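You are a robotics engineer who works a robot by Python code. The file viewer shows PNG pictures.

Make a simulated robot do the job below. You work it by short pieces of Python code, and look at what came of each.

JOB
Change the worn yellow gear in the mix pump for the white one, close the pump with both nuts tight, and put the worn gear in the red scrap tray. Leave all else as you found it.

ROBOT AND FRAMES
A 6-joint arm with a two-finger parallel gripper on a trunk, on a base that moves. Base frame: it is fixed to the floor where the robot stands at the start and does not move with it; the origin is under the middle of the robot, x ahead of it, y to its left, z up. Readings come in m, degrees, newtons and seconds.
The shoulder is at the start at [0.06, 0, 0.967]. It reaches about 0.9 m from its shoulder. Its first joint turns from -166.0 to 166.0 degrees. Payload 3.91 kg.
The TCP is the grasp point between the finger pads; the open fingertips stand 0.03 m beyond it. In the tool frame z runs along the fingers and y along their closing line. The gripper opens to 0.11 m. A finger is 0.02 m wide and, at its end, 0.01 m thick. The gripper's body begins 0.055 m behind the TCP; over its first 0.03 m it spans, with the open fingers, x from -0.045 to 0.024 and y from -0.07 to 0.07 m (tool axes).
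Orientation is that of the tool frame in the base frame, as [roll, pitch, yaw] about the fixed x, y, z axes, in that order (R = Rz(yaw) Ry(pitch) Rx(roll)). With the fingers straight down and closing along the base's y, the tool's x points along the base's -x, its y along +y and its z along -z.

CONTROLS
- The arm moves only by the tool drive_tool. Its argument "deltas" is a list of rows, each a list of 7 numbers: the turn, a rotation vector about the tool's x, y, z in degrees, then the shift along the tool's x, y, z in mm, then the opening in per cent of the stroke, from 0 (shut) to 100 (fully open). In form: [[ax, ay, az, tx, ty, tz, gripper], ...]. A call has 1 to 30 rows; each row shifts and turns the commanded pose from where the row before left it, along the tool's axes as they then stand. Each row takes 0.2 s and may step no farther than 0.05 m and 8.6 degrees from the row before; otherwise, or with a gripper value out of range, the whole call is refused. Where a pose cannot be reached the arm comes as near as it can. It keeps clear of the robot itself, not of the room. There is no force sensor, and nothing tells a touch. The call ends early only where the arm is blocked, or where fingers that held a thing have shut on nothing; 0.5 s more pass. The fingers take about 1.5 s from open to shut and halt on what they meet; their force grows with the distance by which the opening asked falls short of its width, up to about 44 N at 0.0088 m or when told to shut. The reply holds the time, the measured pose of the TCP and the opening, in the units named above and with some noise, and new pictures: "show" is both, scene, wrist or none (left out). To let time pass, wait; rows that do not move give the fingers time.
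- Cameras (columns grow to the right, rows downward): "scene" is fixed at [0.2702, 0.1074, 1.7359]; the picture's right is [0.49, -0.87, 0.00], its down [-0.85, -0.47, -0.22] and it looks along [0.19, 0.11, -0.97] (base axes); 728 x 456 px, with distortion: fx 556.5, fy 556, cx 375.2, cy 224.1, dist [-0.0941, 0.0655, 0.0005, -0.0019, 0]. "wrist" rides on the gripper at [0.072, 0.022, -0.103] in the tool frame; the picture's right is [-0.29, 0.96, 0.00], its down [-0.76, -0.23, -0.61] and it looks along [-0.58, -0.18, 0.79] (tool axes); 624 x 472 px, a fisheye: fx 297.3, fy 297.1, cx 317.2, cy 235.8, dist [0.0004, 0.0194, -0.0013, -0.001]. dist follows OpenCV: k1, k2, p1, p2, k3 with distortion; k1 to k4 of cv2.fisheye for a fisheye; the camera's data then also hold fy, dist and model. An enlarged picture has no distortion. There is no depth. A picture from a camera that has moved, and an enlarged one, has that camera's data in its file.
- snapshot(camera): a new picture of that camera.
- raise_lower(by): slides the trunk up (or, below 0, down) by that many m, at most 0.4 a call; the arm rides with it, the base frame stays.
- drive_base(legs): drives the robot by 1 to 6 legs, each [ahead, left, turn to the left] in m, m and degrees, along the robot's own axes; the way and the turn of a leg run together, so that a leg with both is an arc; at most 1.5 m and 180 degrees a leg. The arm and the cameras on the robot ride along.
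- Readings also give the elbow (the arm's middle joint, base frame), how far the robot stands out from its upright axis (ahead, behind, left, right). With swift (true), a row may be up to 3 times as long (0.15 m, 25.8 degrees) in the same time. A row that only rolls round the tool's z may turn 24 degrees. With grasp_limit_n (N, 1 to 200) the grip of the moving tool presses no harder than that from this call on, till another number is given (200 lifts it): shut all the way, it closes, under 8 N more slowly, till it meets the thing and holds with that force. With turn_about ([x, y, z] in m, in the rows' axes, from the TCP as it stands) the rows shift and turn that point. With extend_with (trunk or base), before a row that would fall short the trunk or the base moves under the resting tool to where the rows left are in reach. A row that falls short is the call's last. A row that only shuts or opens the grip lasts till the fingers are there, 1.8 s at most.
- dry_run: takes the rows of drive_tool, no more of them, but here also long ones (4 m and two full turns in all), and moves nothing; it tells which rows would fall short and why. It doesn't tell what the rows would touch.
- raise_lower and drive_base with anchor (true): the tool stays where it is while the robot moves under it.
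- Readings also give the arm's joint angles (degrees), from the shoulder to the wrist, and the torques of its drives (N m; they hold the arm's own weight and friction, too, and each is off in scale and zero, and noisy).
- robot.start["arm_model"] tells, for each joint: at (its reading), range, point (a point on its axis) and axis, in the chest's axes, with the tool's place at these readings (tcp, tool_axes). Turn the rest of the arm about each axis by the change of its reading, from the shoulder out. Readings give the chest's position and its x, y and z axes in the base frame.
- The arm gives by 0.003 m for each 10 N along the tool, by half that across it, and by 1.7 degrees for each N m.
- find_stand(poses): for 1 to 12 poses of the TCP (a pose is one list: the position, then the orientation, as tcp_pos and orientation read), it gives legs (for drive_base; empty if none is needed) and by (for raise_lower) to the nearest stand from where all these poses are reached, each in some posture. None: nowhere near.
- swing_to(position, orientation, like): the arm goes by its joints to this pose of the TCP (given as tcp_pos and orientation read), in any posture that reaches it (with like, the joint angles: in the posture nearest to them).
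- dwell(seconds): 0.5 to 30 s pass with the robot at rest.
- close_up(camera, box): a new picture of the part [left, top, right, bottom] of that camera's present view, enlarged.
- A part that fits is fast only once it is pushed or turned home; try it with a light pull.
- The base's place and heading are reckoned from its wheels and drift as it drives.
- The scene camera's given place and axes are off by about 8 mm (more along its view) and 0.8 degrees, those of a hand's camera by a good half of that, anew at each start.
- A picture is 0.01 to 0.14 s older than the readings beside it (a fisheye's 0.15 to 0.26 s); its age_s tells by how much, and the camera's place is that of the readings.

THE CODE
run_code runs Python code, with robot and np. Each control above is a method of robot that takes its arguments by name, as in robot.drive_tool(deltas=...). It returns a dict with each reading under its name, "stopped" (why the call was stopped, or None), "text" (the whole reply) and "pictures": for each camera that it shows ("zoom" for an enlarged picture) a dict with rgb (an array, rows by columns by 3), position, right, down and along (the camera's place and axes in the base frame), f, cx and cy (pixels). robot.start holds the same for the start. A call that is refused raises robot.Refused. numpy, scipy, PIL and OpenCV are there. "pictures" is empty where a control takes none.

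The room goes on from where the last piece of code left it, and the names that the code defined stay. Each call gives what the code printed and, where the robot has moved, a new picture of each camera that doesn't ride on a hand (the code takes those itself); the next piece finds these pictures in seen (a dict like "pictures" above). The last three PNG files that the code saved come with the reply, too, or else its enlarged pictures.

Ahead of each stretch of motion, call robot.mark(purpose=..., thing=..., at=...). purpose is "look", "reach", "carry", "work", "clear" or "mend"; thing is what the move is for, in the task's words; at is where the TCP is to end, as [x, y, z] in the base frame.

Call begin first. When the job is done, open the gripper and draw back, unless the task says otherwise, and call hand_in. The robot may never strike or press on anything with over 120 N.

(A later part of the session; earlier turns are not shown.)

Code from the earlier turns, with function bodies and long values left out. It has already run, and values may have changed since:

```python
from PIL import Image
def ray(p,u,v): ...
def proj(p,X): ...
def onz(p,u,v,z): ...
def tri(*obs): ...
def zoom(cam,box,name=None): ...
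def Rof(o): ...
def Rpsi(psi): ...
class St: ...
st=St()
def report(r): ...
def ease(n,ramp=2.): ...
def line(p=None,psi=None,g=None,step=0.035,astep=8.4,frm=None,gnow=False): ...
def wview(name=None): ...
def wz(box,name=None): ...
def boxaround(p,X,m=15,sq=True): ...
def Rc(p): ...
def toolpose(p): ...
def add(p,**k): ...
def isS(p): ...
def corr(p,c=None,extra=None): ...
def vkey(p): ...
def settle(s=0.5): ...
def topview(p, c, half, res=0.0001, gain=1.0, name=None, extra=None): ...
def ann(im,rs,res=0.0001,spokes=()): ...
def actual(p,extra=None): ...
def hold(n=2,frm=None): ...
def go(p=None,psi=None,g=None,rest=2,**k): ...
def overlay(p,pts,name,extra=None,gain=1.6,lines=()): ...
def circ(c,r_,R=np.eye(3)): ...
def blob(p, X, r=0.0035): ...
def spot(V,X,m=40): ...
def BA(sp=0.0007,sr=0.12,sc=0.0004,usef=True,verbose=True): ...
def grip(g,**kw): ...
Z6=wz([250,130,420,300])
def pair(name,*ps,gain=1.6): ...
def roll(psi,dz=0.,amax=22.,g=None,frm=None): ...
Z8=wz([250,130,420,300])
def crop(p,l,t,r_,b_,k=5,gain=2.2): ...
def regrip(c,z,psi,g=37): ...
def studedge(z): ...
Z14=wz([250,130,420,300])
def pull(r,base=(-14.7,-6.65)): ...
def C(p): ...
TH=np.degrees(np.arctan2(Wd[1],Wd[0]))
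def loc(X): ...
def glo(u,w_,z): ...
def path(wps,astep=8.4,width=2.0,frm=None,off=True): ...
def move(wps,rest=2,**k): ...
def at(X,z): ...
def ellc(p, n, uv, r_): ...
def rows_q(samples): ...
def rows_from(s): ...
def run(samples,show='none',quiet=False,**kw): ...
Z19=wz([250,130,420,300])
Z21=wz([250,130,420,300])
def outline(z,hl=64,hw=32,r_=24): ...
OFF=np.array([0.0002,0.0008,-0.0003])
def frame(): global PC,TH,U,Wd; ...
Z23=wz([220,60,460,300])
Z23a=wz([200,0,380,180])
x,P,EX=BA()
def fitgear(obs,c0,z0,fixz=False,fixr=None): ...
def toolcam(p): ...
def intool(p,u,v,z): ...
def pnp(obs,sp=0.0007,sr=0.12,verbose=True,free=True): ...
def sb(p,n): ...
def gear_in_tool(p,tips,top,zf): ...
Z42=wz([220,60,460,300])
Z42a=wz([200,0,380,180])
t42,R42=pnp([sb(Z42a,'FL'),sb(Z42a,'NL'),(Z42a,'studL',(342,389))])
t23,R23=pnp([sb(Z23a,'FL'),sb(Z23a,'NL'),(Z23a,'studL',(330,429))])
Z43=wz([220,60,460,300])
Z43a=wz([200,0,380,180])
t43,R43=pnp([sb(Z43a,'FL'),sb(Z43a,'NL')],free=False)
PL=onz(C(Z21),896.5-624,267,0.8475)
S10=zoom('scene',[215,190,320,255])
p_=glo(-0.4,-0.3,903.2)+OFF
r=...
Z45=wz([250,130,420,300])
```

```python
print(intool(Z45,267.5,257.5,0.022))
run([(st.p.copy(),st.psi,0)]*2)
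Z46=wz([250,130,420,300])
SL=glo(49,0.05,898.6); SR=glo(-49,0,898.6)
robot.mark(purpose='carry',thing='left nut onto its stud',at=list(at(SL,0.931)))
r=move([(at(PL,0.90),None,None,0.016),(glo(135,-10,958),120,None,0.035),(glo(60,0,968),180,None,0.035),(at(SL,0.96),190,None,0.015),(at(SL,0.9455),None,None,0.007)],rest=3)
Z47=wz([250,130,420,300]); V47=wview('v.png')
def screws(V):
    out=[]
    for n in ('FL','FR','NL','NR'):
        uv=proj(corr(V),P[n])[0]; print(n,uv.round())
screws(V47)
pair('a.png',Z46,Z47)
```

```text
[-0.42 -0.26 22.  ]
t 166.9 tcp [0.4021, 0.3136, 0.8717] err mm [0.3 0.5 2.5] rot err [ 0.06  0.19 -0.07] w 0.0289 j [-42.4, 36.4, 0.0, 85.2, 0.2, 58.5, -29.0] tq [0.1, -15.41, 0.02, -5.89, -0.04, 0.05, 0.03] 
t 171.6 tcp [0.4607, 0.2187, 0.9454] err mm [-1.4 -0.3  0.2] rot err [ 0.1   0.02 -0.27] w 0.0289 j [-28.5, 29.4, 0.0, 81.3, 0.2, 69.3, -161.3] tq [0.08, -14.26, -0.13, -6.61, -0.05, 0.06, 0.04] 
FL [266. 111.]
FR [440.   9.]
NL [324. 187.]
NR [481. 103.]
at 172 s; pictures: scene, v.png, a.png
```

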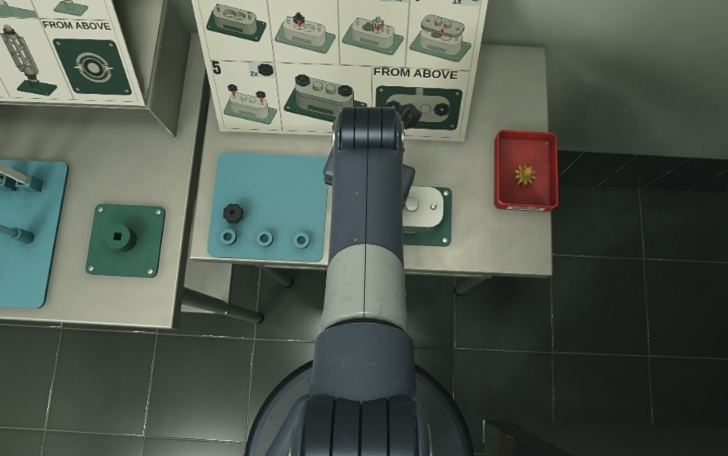

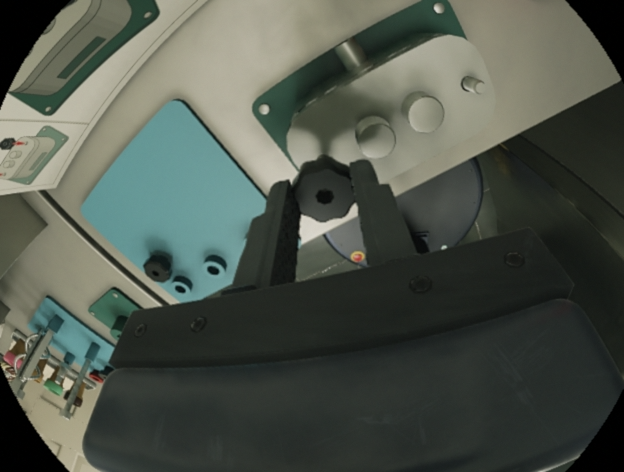

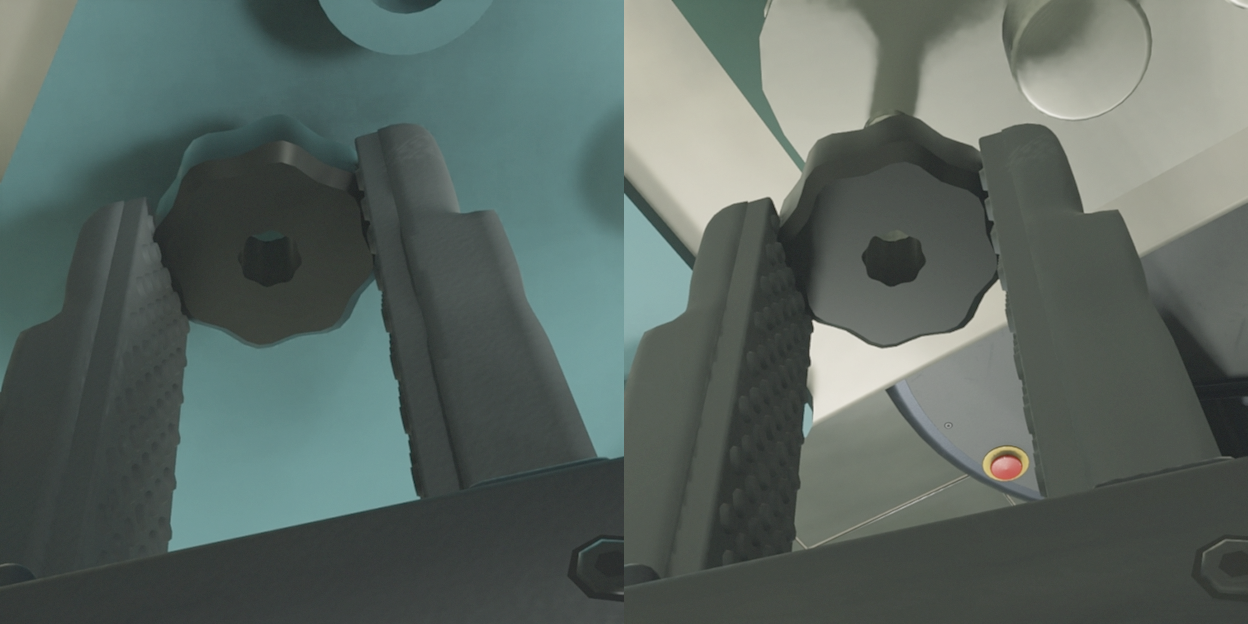

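```python
Z47a=wz([225,70,305,150]); Z47b=wz([385,0,505,120]); Z47c=wz([140,225,240,325])
pair('a.png',Z47b,Z47c,gain=1.3)
t47,R47=pnp([sb(Z47a,'FL'),sb(Z47b,'FR')])
print(proj(C(Z47b),P['studR']),proj(C(Z47c),P['ringR']))
q=intool(Z47,269,258,0.022); print(q,loc(t47+R47@np.r_[q[:2],43]/1000))
```

```text
pnp cost 3.1 tcp [ 49.3  -0.4 945.6] cmd-act [ 0.71  0.71 -0.39] rot [-0.04  0.34 -0.26]
[[366.7621 472.2063]] [[704.3617 142.6718]]
[-0.56 -0.08 22.  ] [ 49.6  -1.1 902.6]
at 172 s; pictures: a.png
```

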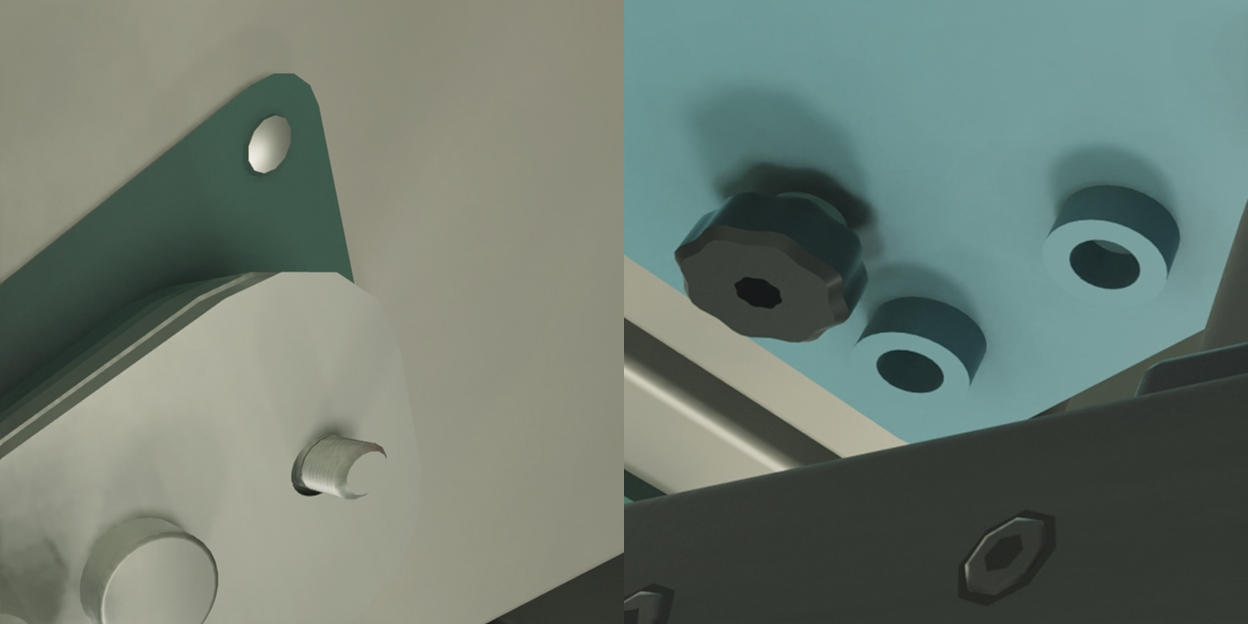

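```python
t47,R47=pnp([sb(Z47a,'FL'),sb(Z47b,'FR'),(Z47b,'studR',(366.5,473)),(Z47c,'ringL',(910-624,371)),(Z47c,'pR',(758-624,293))])
nb=t47+R47@np.r_[q[:2],43]/1000; dxy=at(SL-nb,0); print(loc(nb),dxy*1000)
NLc=SL+dxy
r=move([(at(NLc,0.9435),None,None,0.002),(at(NLc,0.9335),None,None,0.003)],rest=2); print(pull(r,(-14.4,-6.55)))
Z48=wz([250,130,420,300]); Z48a=wz([215,60,305,150]); Z48b=wz([385,0,505,120]); Z48c=wz([130,225,240,335])
pair('a.png',Z47,Z48); print(actual(Z48)[0])
```

```text
pnp cost 4.7 tcp [ 49.1  -0.3 945.7] cmd-act [ 0.58  0.87 -0.53] rot [ 0.03  0.41 -0.23]
[ 49.5  -1.1 902.7] [1.2801 0.0473 0.    ]
t 173.5 tcp [0.463, 0.2177, 0.9341] err mm [-0.4 -1.4  0.9] rot err [ 0.08  0.12 -0.27] w 0.0286 j [-28.3, 30.4, 0.0, 82.0, 0.2, 67.7, -161.5] tq [0.06, -14.69, 0.03, -6.8, -0.04, 0.03, 0.02] 
0.6909814323607414
[0.4633 0.2178 0.9342]
at 174 s; pictures: scene, a.png
```

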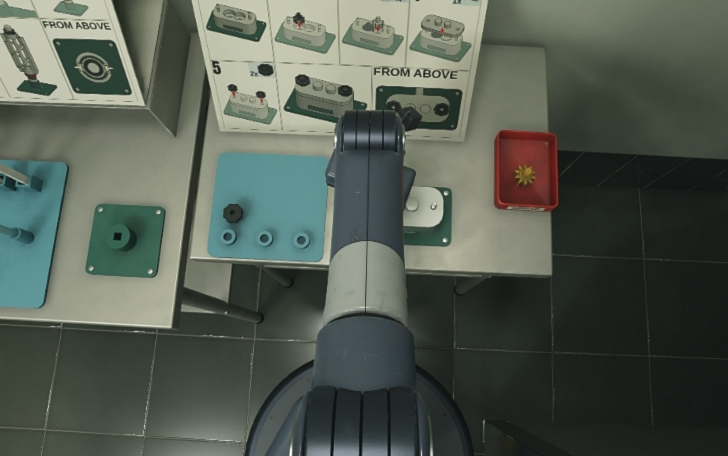

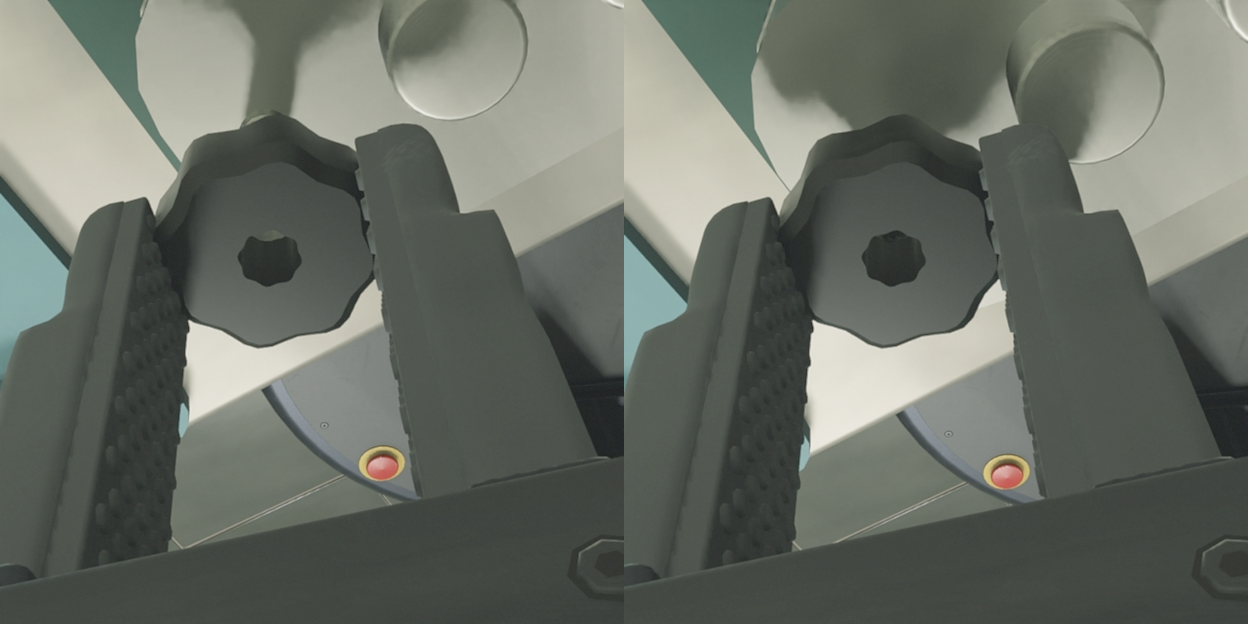

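```python
robot.mark(purpose='work',thing='left nut: screw on',at=list(at(SL,0.928)))
NLc=SL+np.array([0.0003,0,0])
r=move([(at(NLc,0.9295),None,None,0.002)],rest=1); print(pull(r,(-14.4,-6.55)))
Z49=wz([250,130,420,300])
s=roll(190-315,-0.0011,amax=20); r=run(s+[s[-1]]*2); print(pull(r,(-14.4,-6.55)))
Z50=wz([250,130,420,300]); print(actual(Z49)[0],actual(Z50)[0])
pair('a.png',Z49,Z50); pair('c.png',*[crop(z,228,215,308,295,gain=3) for z in (Z49,Z50,Z14)])
```

```text
t 174.6 tcp [0.4623, 0.2189, 0.9328] err mm [-0.1 -0.1  3.6] rot err [-0.   -0.   -0.27] w 0.0286 j [-28.4, 30.7, 0.0, 82.1, 0.1, 67.2, -161.3] tq [0.61, -13.02, -0.08, -5.21, -0.13, -0.03, -0.05] 
-3.43766578249337
t 178.7 tcp [0.4618, 0.2192, 0.9311] err mm [-0.6  0.2  3. ] rot err [-0.11 -0.16  0.03] w 0.0286 j [-28.6, 30.7, 0.0, 82.3, 0.0, 67.0, 153.6] tq [0.46, -12.97, 0.0, -5.19, -0.33, 0.09, 0.03] 
-3.5338196286472146
[0.4648 0.218  0.932 ] [0.4624 0.2189 0.9301]
at 179 s; pictures: scene, a.png, c.png
```

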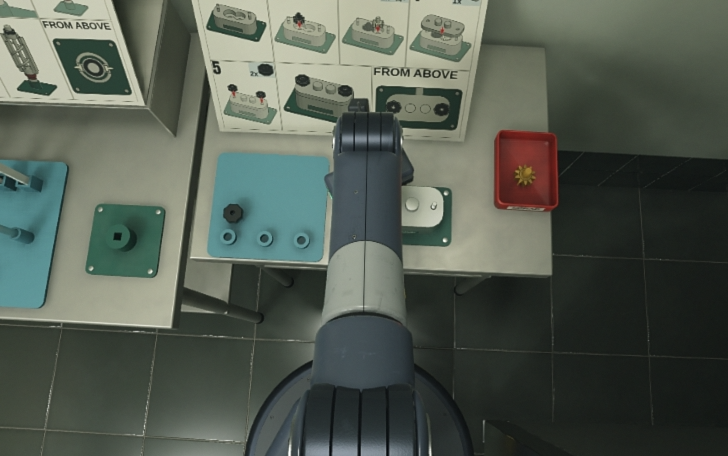

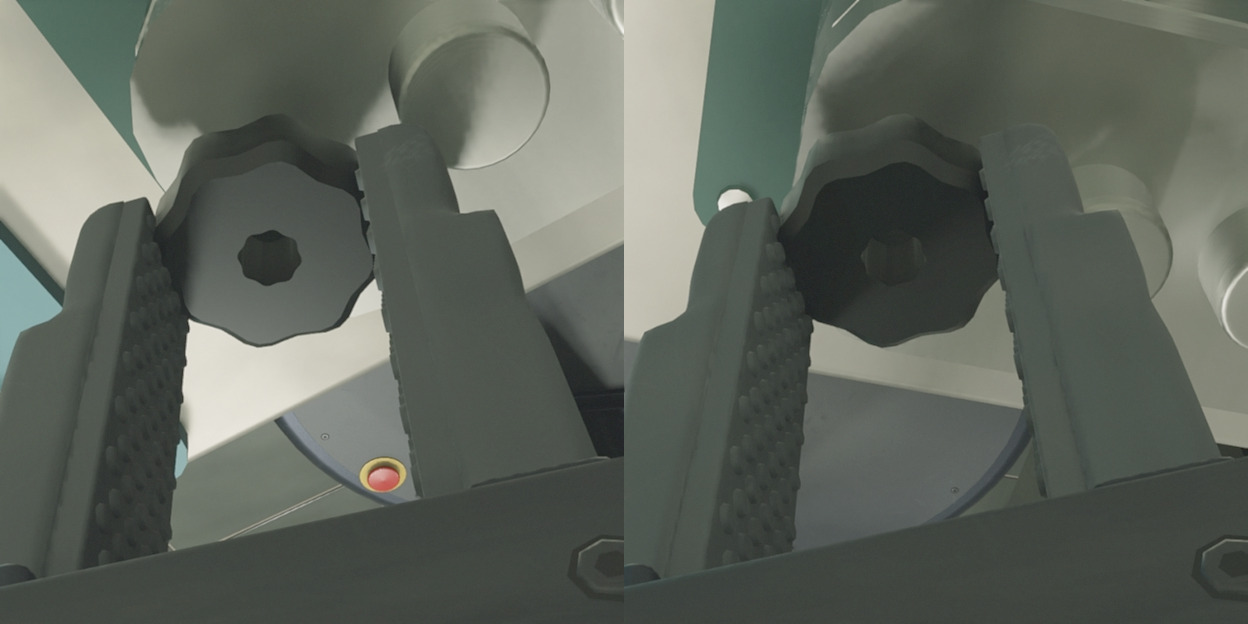

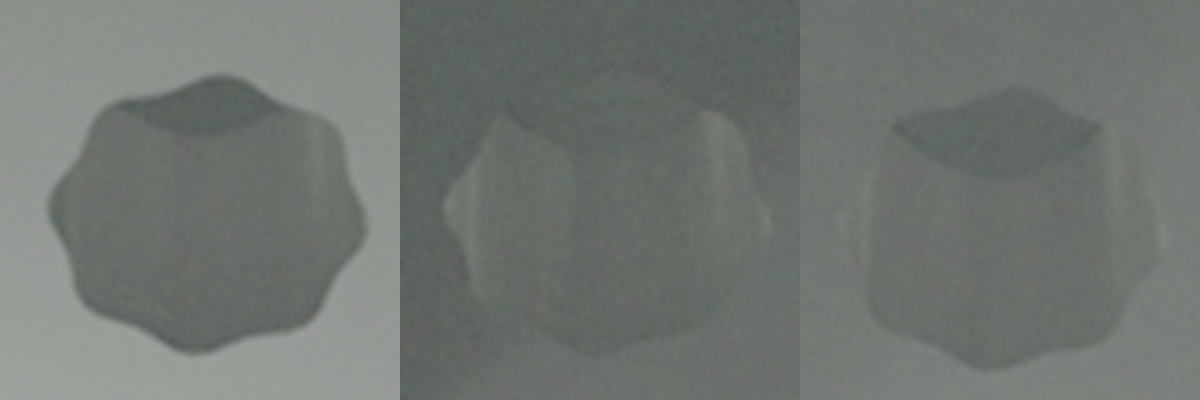

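```python
for k in range(3):
    s=regrip(SL,0.9293,190); r0=run(s)
    assert 0.027<r0['grip_width']<0.032
    s=roll(-125,-0.0011,amax=22); r=run(s+([s[-1]]*2 if k==2 else []))
    if abs(r['joint torques'][6])>0.25: break
Z51=wz([250,130,420,300])
pair('a.png',Z50,Z51); pair('c.png',*[crop(z,228,205,308,285,gain=2.6) for z in (Z51,Z8,Z6)])
```

```text
t 183.4 tcp [0.4634, 0.2194, 0.9295] err mm [1.3 0.3 0.5] rot err [-0.2  -0.03 -0.07] w 0.029 j [-28.5, 30.8, 0.0, 82.4, 0.0, 66.9, -161.5] tq [0.97, -14.6, 0.11, -6.27, -0.3, 0.06, -0.02] 
t 187.2 tcp [0.4624, 0.2196, 0.9284] err mm [0.3 0.5 0.5] rot err [-0.08  0.06 -0.37] w 0.0288 j [-28.6, 30.8, 0.0, 82.6, -0.1, 66.6, 153.9] tq [1.05, -14.68, -0.03, -6.82, -0.47, 0.18, 0.03] 
t 191.8 tcp [0.4612, 0.2181, 0.9291] err mm [-0.9 -1.   0.1] rot err [-0.23  0.16 -0.17] w 0.0292 j [-28.6, 30.7, 0.0, 82.5, -0.1, 66.9, -161.2] tq [-0.88, -14.45, 0.06, -7.08, 0.11, -0.07, 0.07] 
t 195.6 tcp [0.4621, 0.218, 0.928] err mm [ 0.  -1.1  0.1] rot err [-0.3   0.09  0.43] w 0.0292 j [-28.6, 30.7, 0.0, 82.7, -0.2, 66.6, 153.3] tq [-0.41, -15.32, 0.05, -6.63, 0.41, -0.04, 0.1] 
t 200.3 tcp [0.4605, 0.2189, 0.9302] err mm [-1.6 -0.2  1.2] rot err [-0.02  0.1   0.03] w 0.0292 j [-28.5, 30.7, 0.0, 82.6, 0.1, 66.8, -161.6] tq [0.35, -14.42, 0.04, -6.61, -0.43, 0.24, 0.04] 
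t 204.2 tcp [0.4615, 0.2188, 0.9286] err mm [-0.6 -0.3  0.7] rot err [-0.16  0.11  0.03] w 0.029 j [-28.5, 30.8, 0.0, 82.6, -0.1, 66.7, 153.6] tq [-0.78, -15.18, 0.22, -6.41, 0.25, 0.03, 0.09]
at 204 s; pictures: scene, a.png, c.png
```

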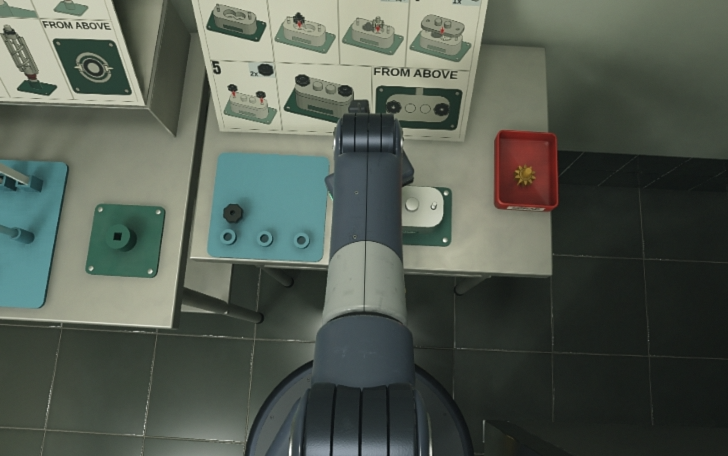

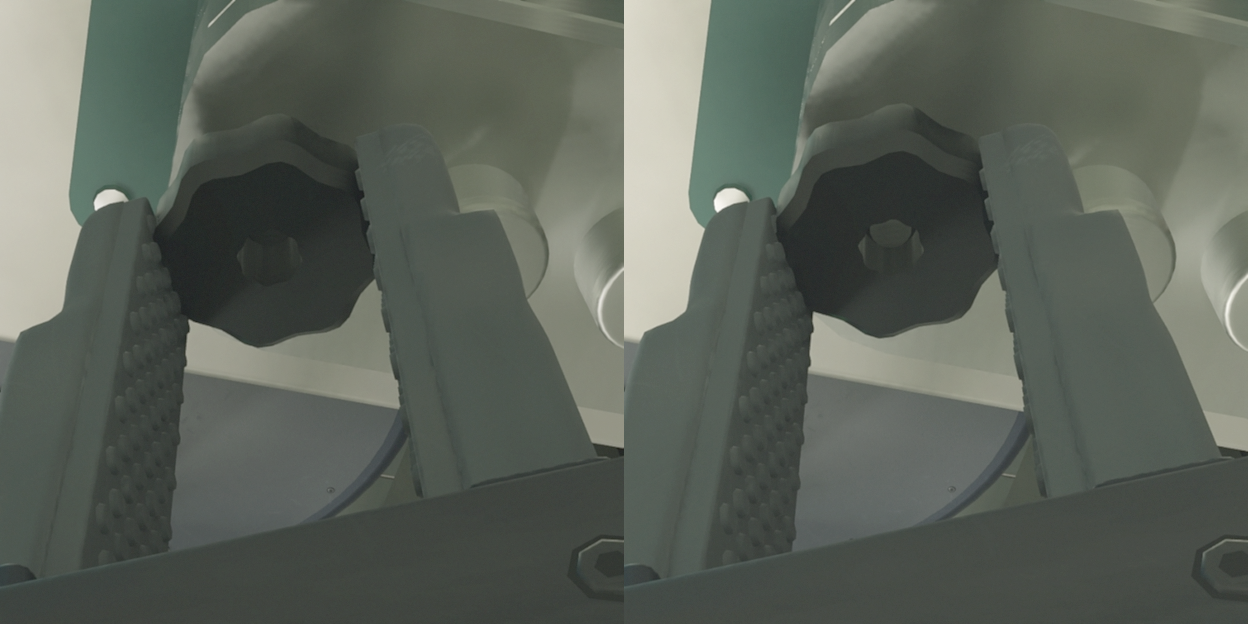

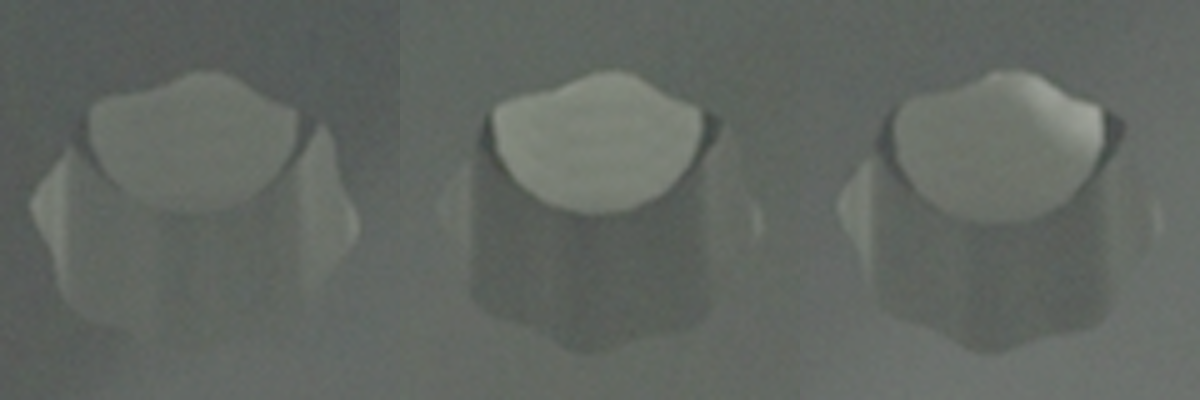

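```python
s=regrip(SL,0.9285,190); r0=run(s)
Z52=wz([250,130,420,300])
s=roll(40,-0.0005,amax=20); r=run(s+[s[-1]])
for k in range(10):
    if abs(r['joint torques'][6])>0.22: break
    r=run([(st.p.copy(),st.psi-8,0)])
Z53=wz([250,130,420,300]); print(st.psi)
pair('a.png',Z52,Z53); pair('c.png',*[crop(z,228,205,308,285,gain=2.6) for z in (Z52,Z53,Z6)])
```

```text
t 209.2 tcp [0.4617, 0.2182, 0.9285] err mm [-0.4 -0.9  0.3] rot err [-0.1  -0.02  0.03] w 0.029 j [-28.5, 30.8, 0.0, 82.6, -0.1, 66.6, -161.4] tq [-0.21, -15.16, -0.17, -6.59, -0.27, 0.27, 0.09] 
t 211.6 tcp [0.4612, 0.2182, 0.9283] err mm [-0.9 -0.9  0.6] rot err [-0.29 -0.12  0.03] w 0.029 j [-28.7, 30.8, 0.0, 82.6, -0.4, 66.6, -11.2] tq [-0.24, -14.93, -0.04, -6.61, 0.43, 0.05, 0.07] 
t 212.1 tcp [0.4612, 0.2183, 0.9283] err mm [-0.9 -0.8  0.6] rot err [-0.31 -0.07  0.33] w 0.029 j [-28.7, 30.8, 0.0, 82.6, -0.4, 66.6, -3.4] tq [-0.01, -14.53, -0.16, -7.0, 0.49, 0.14, 0.05] 
t 212.6 tcp [0.4612, 0.2183, 0.9283] err mm [-0.9 -0.8  0.6] rot err [-0.45  0.02  0.33] w 0.029 j [-28.7, 30.8, 0.0, 82.6, -0.4, 66.7, 4.6] tq [-0.23, -15.28, 0.01, -6.84, 0.53, 0.23, -0.04] 
t 213.2 tcp [0.4613, 0.2183, 0.9283] err mm [-0.8 -0.8  0.6] rot err [-0.41 -0.01  0.13] w 0.029 j [-28.7, 30.8, 0.0, 82.6, -0.3, 66.7, 12.7] tq [-0.02, -14.88, 0.07, -6.77, 0.57, 0.18, 0.06] 
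t 213.7 tcp [0.4613, 0.2183, 0.9283] err mm [-0.8 -0.8  0.6] rot err [-0.4  -0.06  0.53] w 0.029 j [-28.7, 30.8, 0.0, 82.6, -0.3, 66.7, 20.4] tq [-0.19, -14.67, 0.05, -6.63, 0.56, 0.13, 0.15] 
t 214.2 tcp [0.4613, 0.2183, 0.9283] err mm [-0.8 -0.8  0.6] rot err [-0.3  -0.1   0.53] w 0.029 j [-28.7, 30.8, 0.0, 82.6, -0.3, 66.7, 28.3] tq [-0.17, -15.17, -0.21, -6.56, 0.39, 0.06, 0.26] 
-0.025370346134195643
at 214 s; pictures: scene, a.png, c.png
```

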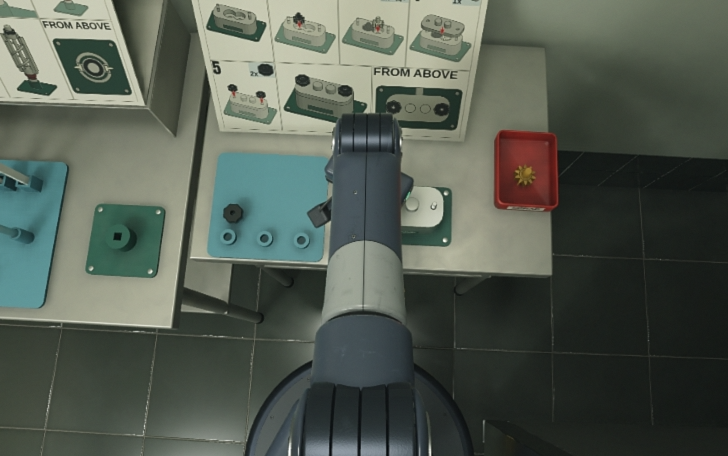

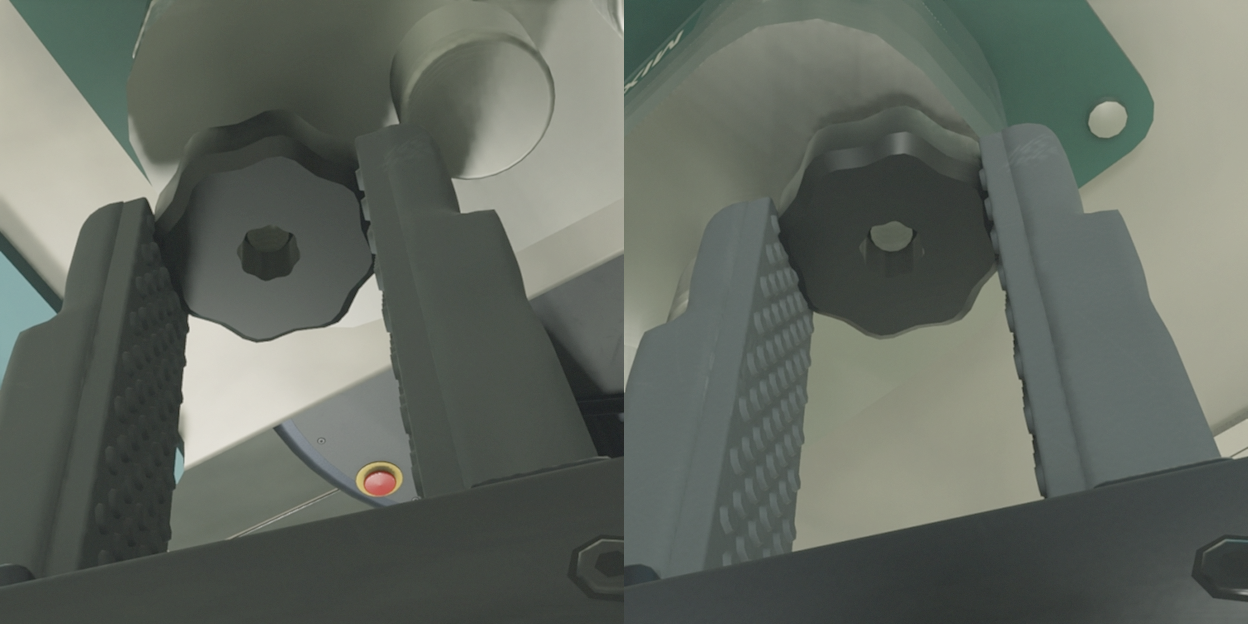

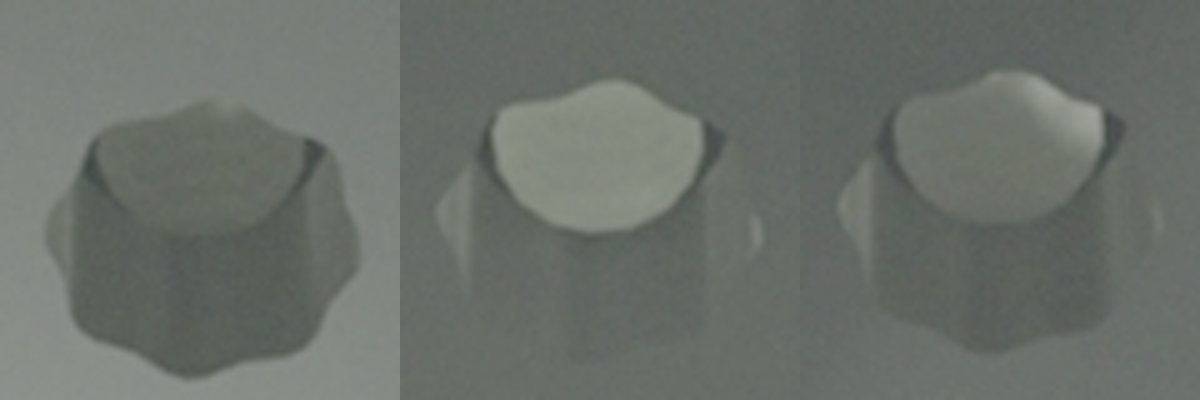

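```python
for k in range(8):
    r=run([(st.p.copy(),st.psi-7,0)])
    if abs(r['joint torques'][6])>0.75 or r['grip_width']>0.0298: break
Z54=wz([250,130,420,300]); print(st.psi)
pair('a.png',Z53,Z54)
```

```text
t 214.8 tcp [0.4613, 0.2183, 0.9283] err mm [-0.8 -0.8  0.6] rot err [-0.31 -0.06  0.73] w 0.029 j [-28.6, 30.8, 0.0, 82.6, -0.2, 66.7, 35.1] tq [0.07, -15.16, -0.07, -6.55, 0.54, 0.06, 0.29] 
t 215.5 tcp [0.4614, 0.2182, 0.9283] err mm [-0.7 -0.9  0.6] rot err [-0.05  0.22  0.83] w 0.029 j [-28.5, 30.9, 0.0, 82.5, 0.0, 66.9, 41.8] tq [-0.48, -14.83, 0.08, -7.04, 0.34, 0.3, 0.5] 
t 216.0 tcp [0.4614, 0.2182, 0.9283] err mm [-0.7 -0.9  0.6] rot err [0.04 0.09 0.83] w 0.0292 j [-28.5, 30.8, 0.0, 82.6, 0.0, 66.7, 48.6] tq [1.29, -15.14, 0.04, -6.56, -0.04, 0.06, 0.66] 
t 216.5 tcp [0.4614, 0.2182, 0.9283] err mm [-0.7 -0.9  0.6] rot err [-0.04  0.13  1.33] w 0.0292 j [-28.5, 30.8, 0.0, 82.5, 0.1, 66.7, 55.1] tq [1.21, -14.81, 0.03, -6.6, -0.01, 0.18, 0.76] 
-28.025370346134196
at 216 s; pictures: scene, a.png
```

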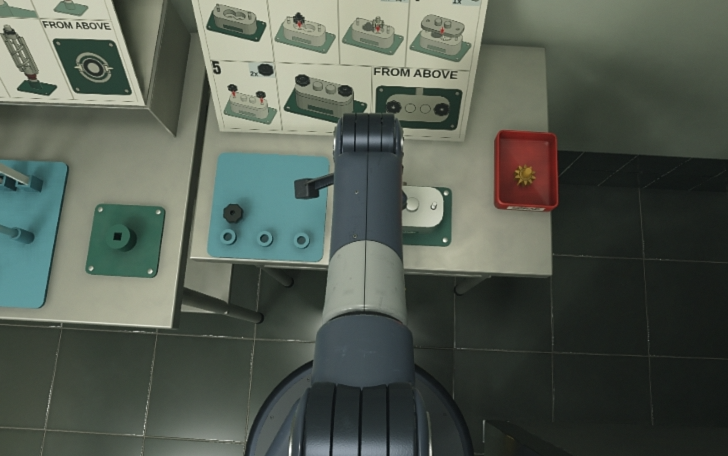

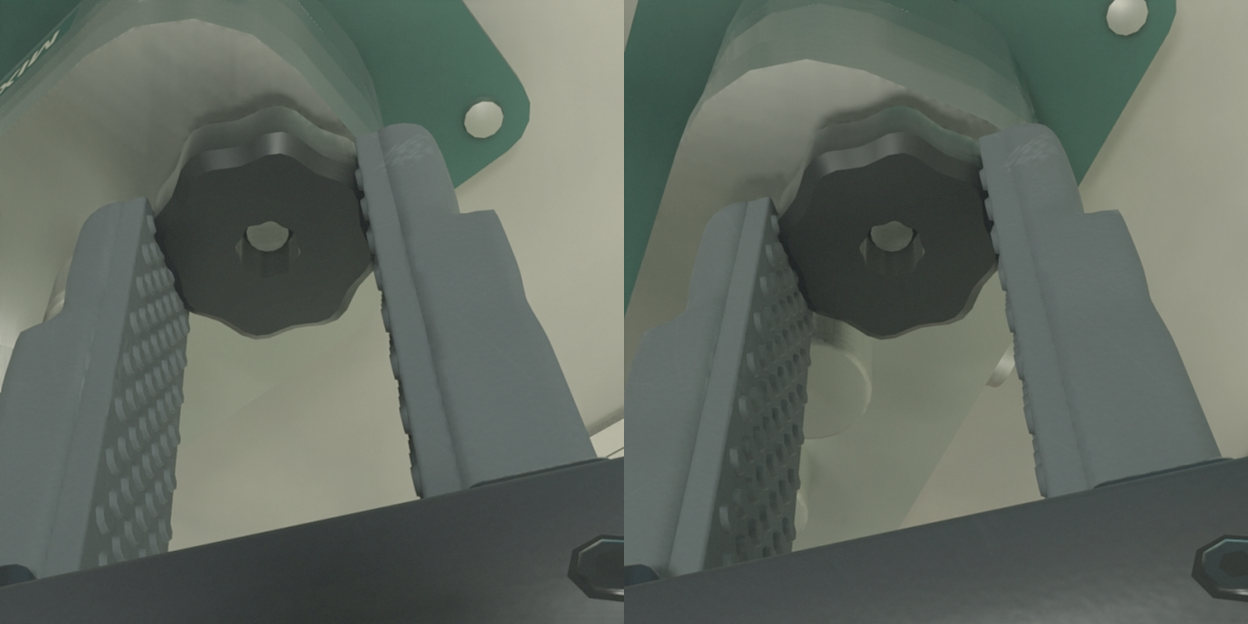

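```python
for k in range(4):
    r=run([(st.p.copy(),st.psi-7,0)])
    if abs(r['joint torques'][6])>1.05 or r['grip_width']>0.0298: break
Z55=wz([250,130,420,300]); print(st.psi)
pair('a.png',Z54,Z55); pair('c.png',*[crop(z,228,205,308,285,gain=2.6) for z in (Z54,Z55,Z19)])
```

```text
t 217.0 tcp [0.4613, 0.2183, 0.9283] err mm [-0.8 -0.8  0.6] rot err [-0.11  0.2   1.63] w 0.0293 j [-28.5, 30.9, 0.0, 82.5, 0.0, 66.8, 61.9] tq [0.09, -14.81, -0.05, -6.69, 0.41, 0.09, 0.92] 
t 217.6 tcp [0.4614, 0.2182, 0.9283] err mm [-0.7 -0.9  0.6] rot err [-0.16  0.27  1.83] w 0.0296 j [-28.5, 30.9, 0.0, 82.5, 0.1, 66.8, 68.7] tq [1.61, -14.94, -0.15, -7.1, 0.23, 0.39, 1.06] 
-42.025370346134196
at 218 s; pictures: scene, a.png, c.png
```

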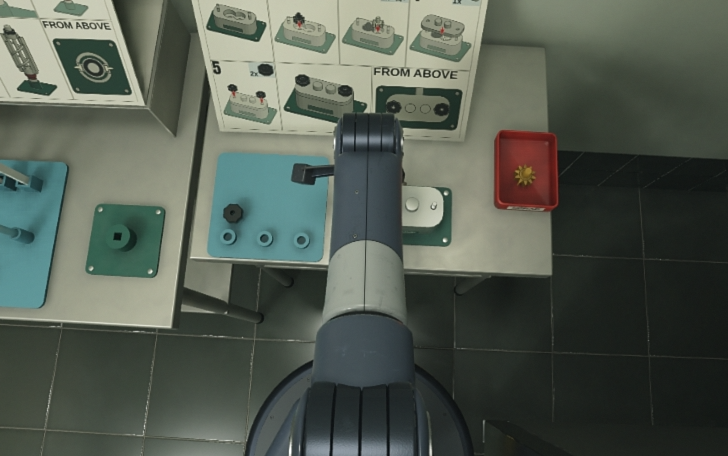

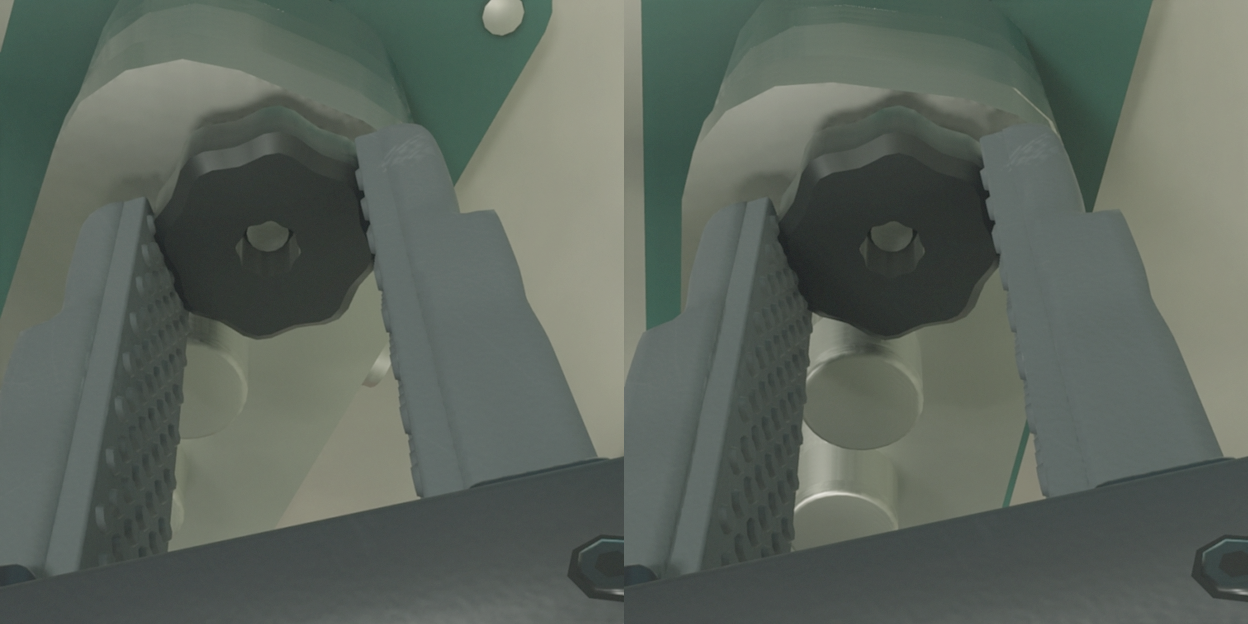

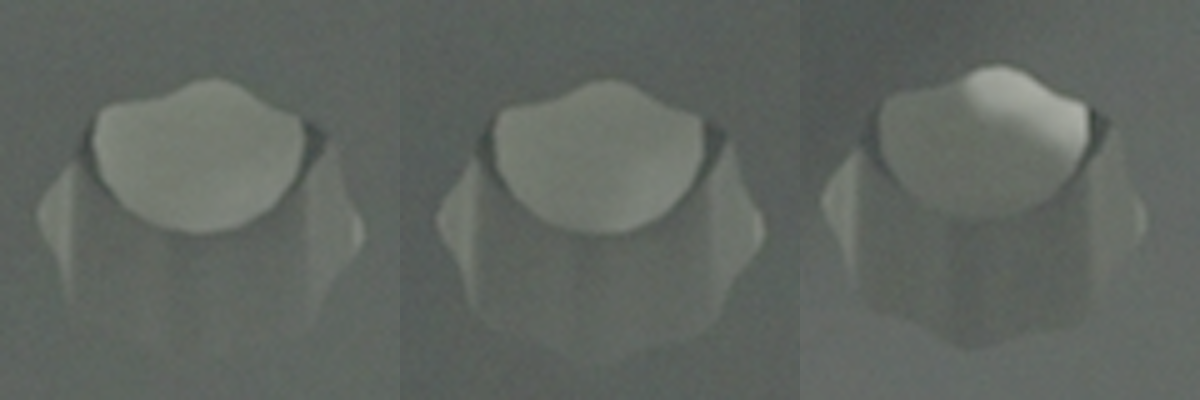

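```python
robot.mark(purpose='clear',thing='left nut, tight',at=list(at(SL,0.96)))
run([(st.p.copy(),st.psi+1.5,25),(st.p.copy(),st.psi+1.5,39),(st.p.copy(),st.psi+1.5,39)])
Z56=wz([250,130,420,300])
PR=P['pR'].copy()
robot.mark(purpose='reach',thing='right nut on the mat',at=list(at(PR,0.8695)))
r=move([(at(SL,0.95),None,None,0.014),(glo(85,-3,958),-15,None,0.035),(glo(250,-15,935),60,None,0.04),(at(PR,0.90),TH+45.4,None,0.025),(at(PR,0.8695),None,None,0.011)],rest=2)
Z57=wz([250,130,420,300]); S12=zoom('scene',[350,170,455,236],'s.png')
pair('a.png',Z56,Z57)
```

```text
t 218.5 tcp [0.4616, 0.2175, 0.9285] err mm [-0.5 -1.6  0.8] rot err [-0.09  0.21 -0.27] w 0.0436 j [-28.4, 30.9, 0.0, 82.5, 0.1, 66.7, 69.1] tq [-0.3, -14.18, 0.25, -6.36, -0.05, 0.09, 0.02] 
t 223.0 tcp [0.348, 0.4125, 0.8689] err mm [-1.   0.9 -0.3] rot err [-0.28  0.1  -0.27] w 0.0436 j [-55.0, 41.6, 0.0, 76.3, -0.1, 62.2, -16.4] tq [-0.05, -17.26, -0.05, -6.12, -0.08, 0.04, 0.03]
at 223 s; pictures: scene, s.png, a.png
```

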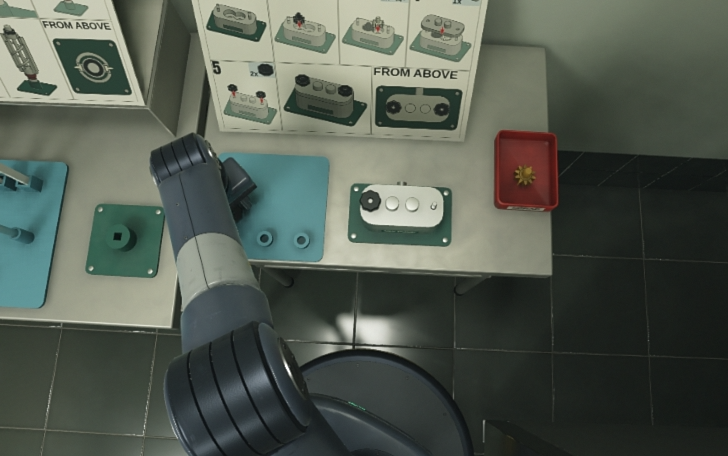

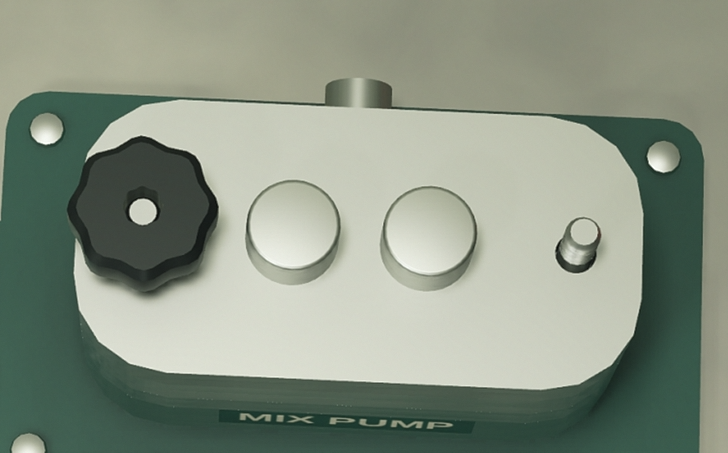

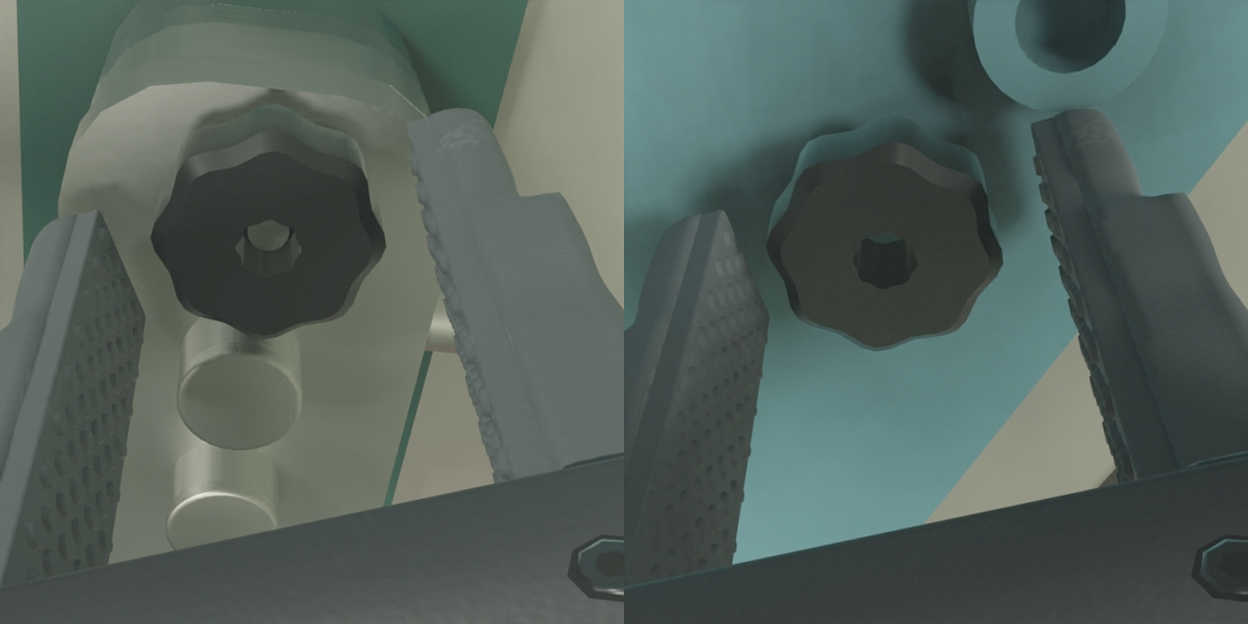

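```python
q=intool(Z57,885-624,261,0.022); print(q)
p_=st.p+Rpsi(st.psi)@np.array([q[0]+0.2,q[1]+0.2,0])/1000
run([(p_,st.psi,33),(p_,st.psi,0),(p_,st.psi,0)])
Z58=wz([250,130,420,300])
robot.mark(purpose='carry',thing='right nut onto its stud',at=list(at(SR,0.931)))
r=move([(at(PR,0.90),None,None,0.016),(glo(220,-12,955),105,None,0.04),(glo(90,-4,975),140,None,0.04),(glo(-35,0,972),175,None,0.035),(at(SR,0.96),182,None,0.015),(at(SR,0.9455),None,None,0.007)],rest=3)
Z59=wz([250,130,420,300]); V59=wview('v.png'); screws(V59)
Z59a=spot(V59,P['FL']); Z59b=spot(V59,P['FR']); Z59c=spot(V59,P['NR'])
t59,R59=pnp([sb(Z59a,'FL'),sb(Z59b,'FR'),sb(Z59c,'NR')])
pair('a.png',Z58,Z59)
```

```text
[-0.7  -1.29 22.  ]
t 223.9 tcp [0.3513, 0.4117, 0.8693] err mm [ 1.1 -0.   0.1] rot err [-0.35  0.22 -0.37] w 0.0288 j [-54.8, 41.8, 0.0, 75.9, -0.1, 62.5, -16.7] tq [0.23, -16.39, -0.31, -5.98, -0.12, -0.06, -0.01] 
t 228.6 tcp [0.5039, 0.1312, 0.9449] err mm [-1.5  0.1 -0.3] rot err [ 0.1   0.1  -0.27] w 0.0288 j [-16.3, 30.3, 0.0, 80.1, 0.0, 69.5, -165.3] tq [0.13, -14.68, -0.01, -7.03, -0.07, 0.06, 0.01] 
FL [190. 194.]
FR [313.  72.]
NL [254. 246.]
NR [380. 150.]
pnp cost 3.8 tcp [-48.9  -0.6 945.1] cmd-act [0.75 0.91 0.13] rot [-0.03 -0.02 -0.3 ]
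at 229 s; pictures: scene, v.png, a.png
```

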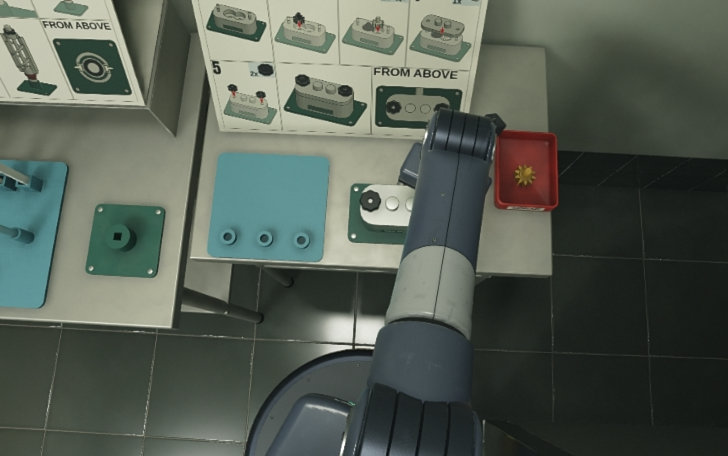

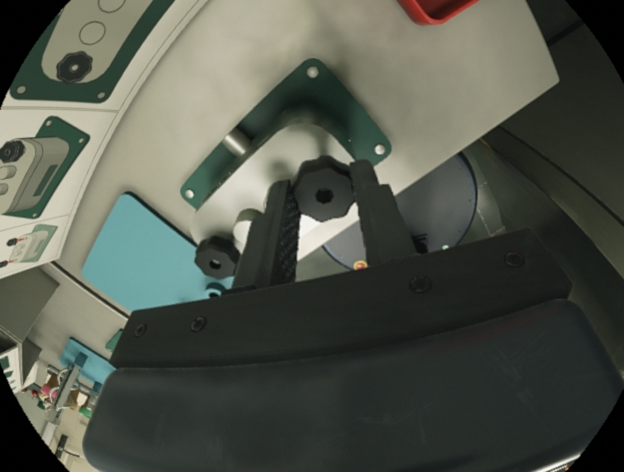

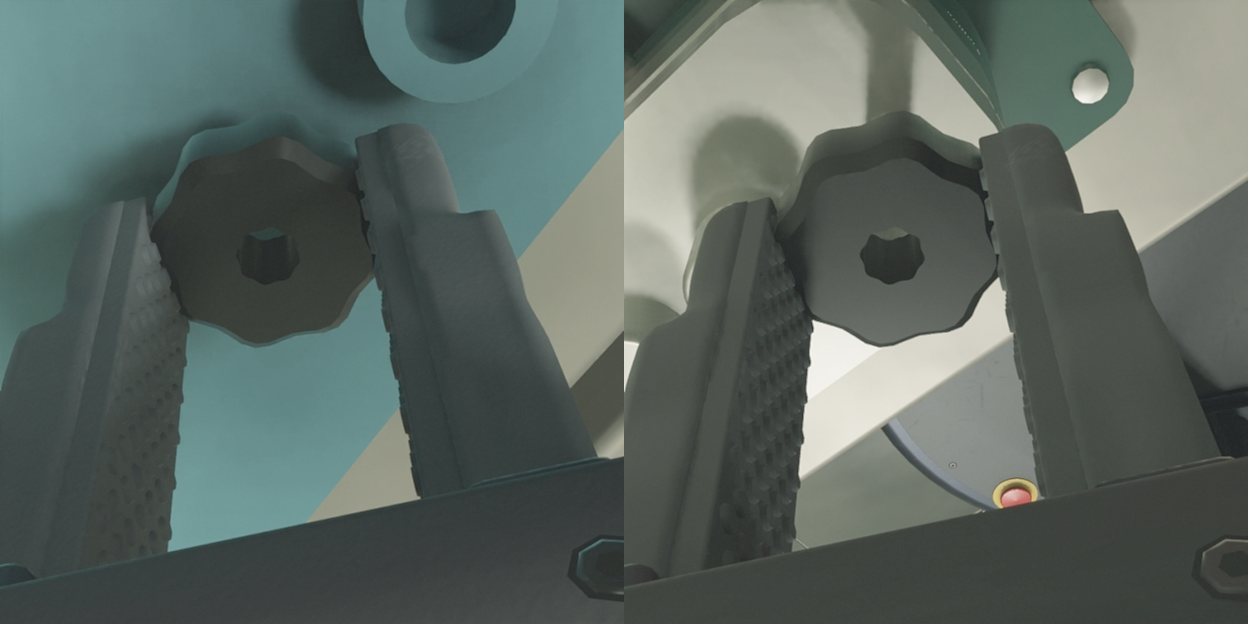

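```python
q=intool(Z59,268,255.5,0.0215); nb=t59+R59@np.r_[q[:2],43]/1000; dxy=at(SR-nb,0); print(q,loc(nb),dxy*1000)
NRc=SR+dxy
r=move([(at(NRc,0.9435),None,None,0.002),(at(NRc,0.9335),None,None,0.003)],rest=0); f1=pull(r,(-14.7,-6.65)); print(f1)
if f1>-2.5:
    robot.mark(purpose='work',thing='right nut: screw on',at=list(at(SR,0.928)))
    r=move([(at(SR+dxy*0.3,0.9292),None,None,0.002)],rest=1); print(pull(r))
    Z60=wz([250,130,420,300])
    s=roll(182-315,-0.0011,amax=20); r=run(s+[s[-1]]*1); print(pull(r))
    Z61=wz([250,130,420,300])
    pair('a.png',Z60,Z61); pair('c.png',*[crop(z,228,215,308,295,gain=3) for z in (Z60,Z61,Z50)])
else: pair('a.png',wz([250,130,420,300]))
```

```text
[ 0.14 -0.03 21.5 ] [-48.9  -0.5 902.1] [0.4361 0.1368 0.    ]
t 230.3 tcp [0.5057, 0.1305, 0.9357] err mm [-0.1 -0.8  2.5] rot err [ 0.1   0.1  -0.27] w 0.0288 j [-16.3, 31.3, 0.0, 80.6, 0.0, 68.1, -165.3] tq [0.26, -14.66, 0.0, -6.97, -0.05, -0.04, -0.04] 
0.2572944297082235
t 231.4 tcp [0.5054, 0.13, 0.9313] err mm [-0.1 -1.2  2.4] rot err [ 0.1   0.   -0.27] w 0.0291 j [-16.3, 31.4, 0.0, 81.1, 0.0, 67.3, -165.3] tq [0.95, -12.95, -0.07, -5.97, -0.28, -0.04, -0.07] 
-3.3454907161803726
t 235.4 tcp [0.5056, 0.1306, 0.9303] err mm [ 0.1 -0.6  2.5] rot err [ 0.07 -0.07  0.03] w 0.0291 j [-16.3, 31.5, 0.0, 81.3, 0.1, 67.1, 149.2] tq [1.23, -13.19, -0.14, -5.58, -0.48, -0.12, 0.03] 
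-3.3673740053050403
at 235 s; pictures: scene, a.png, c.png
```

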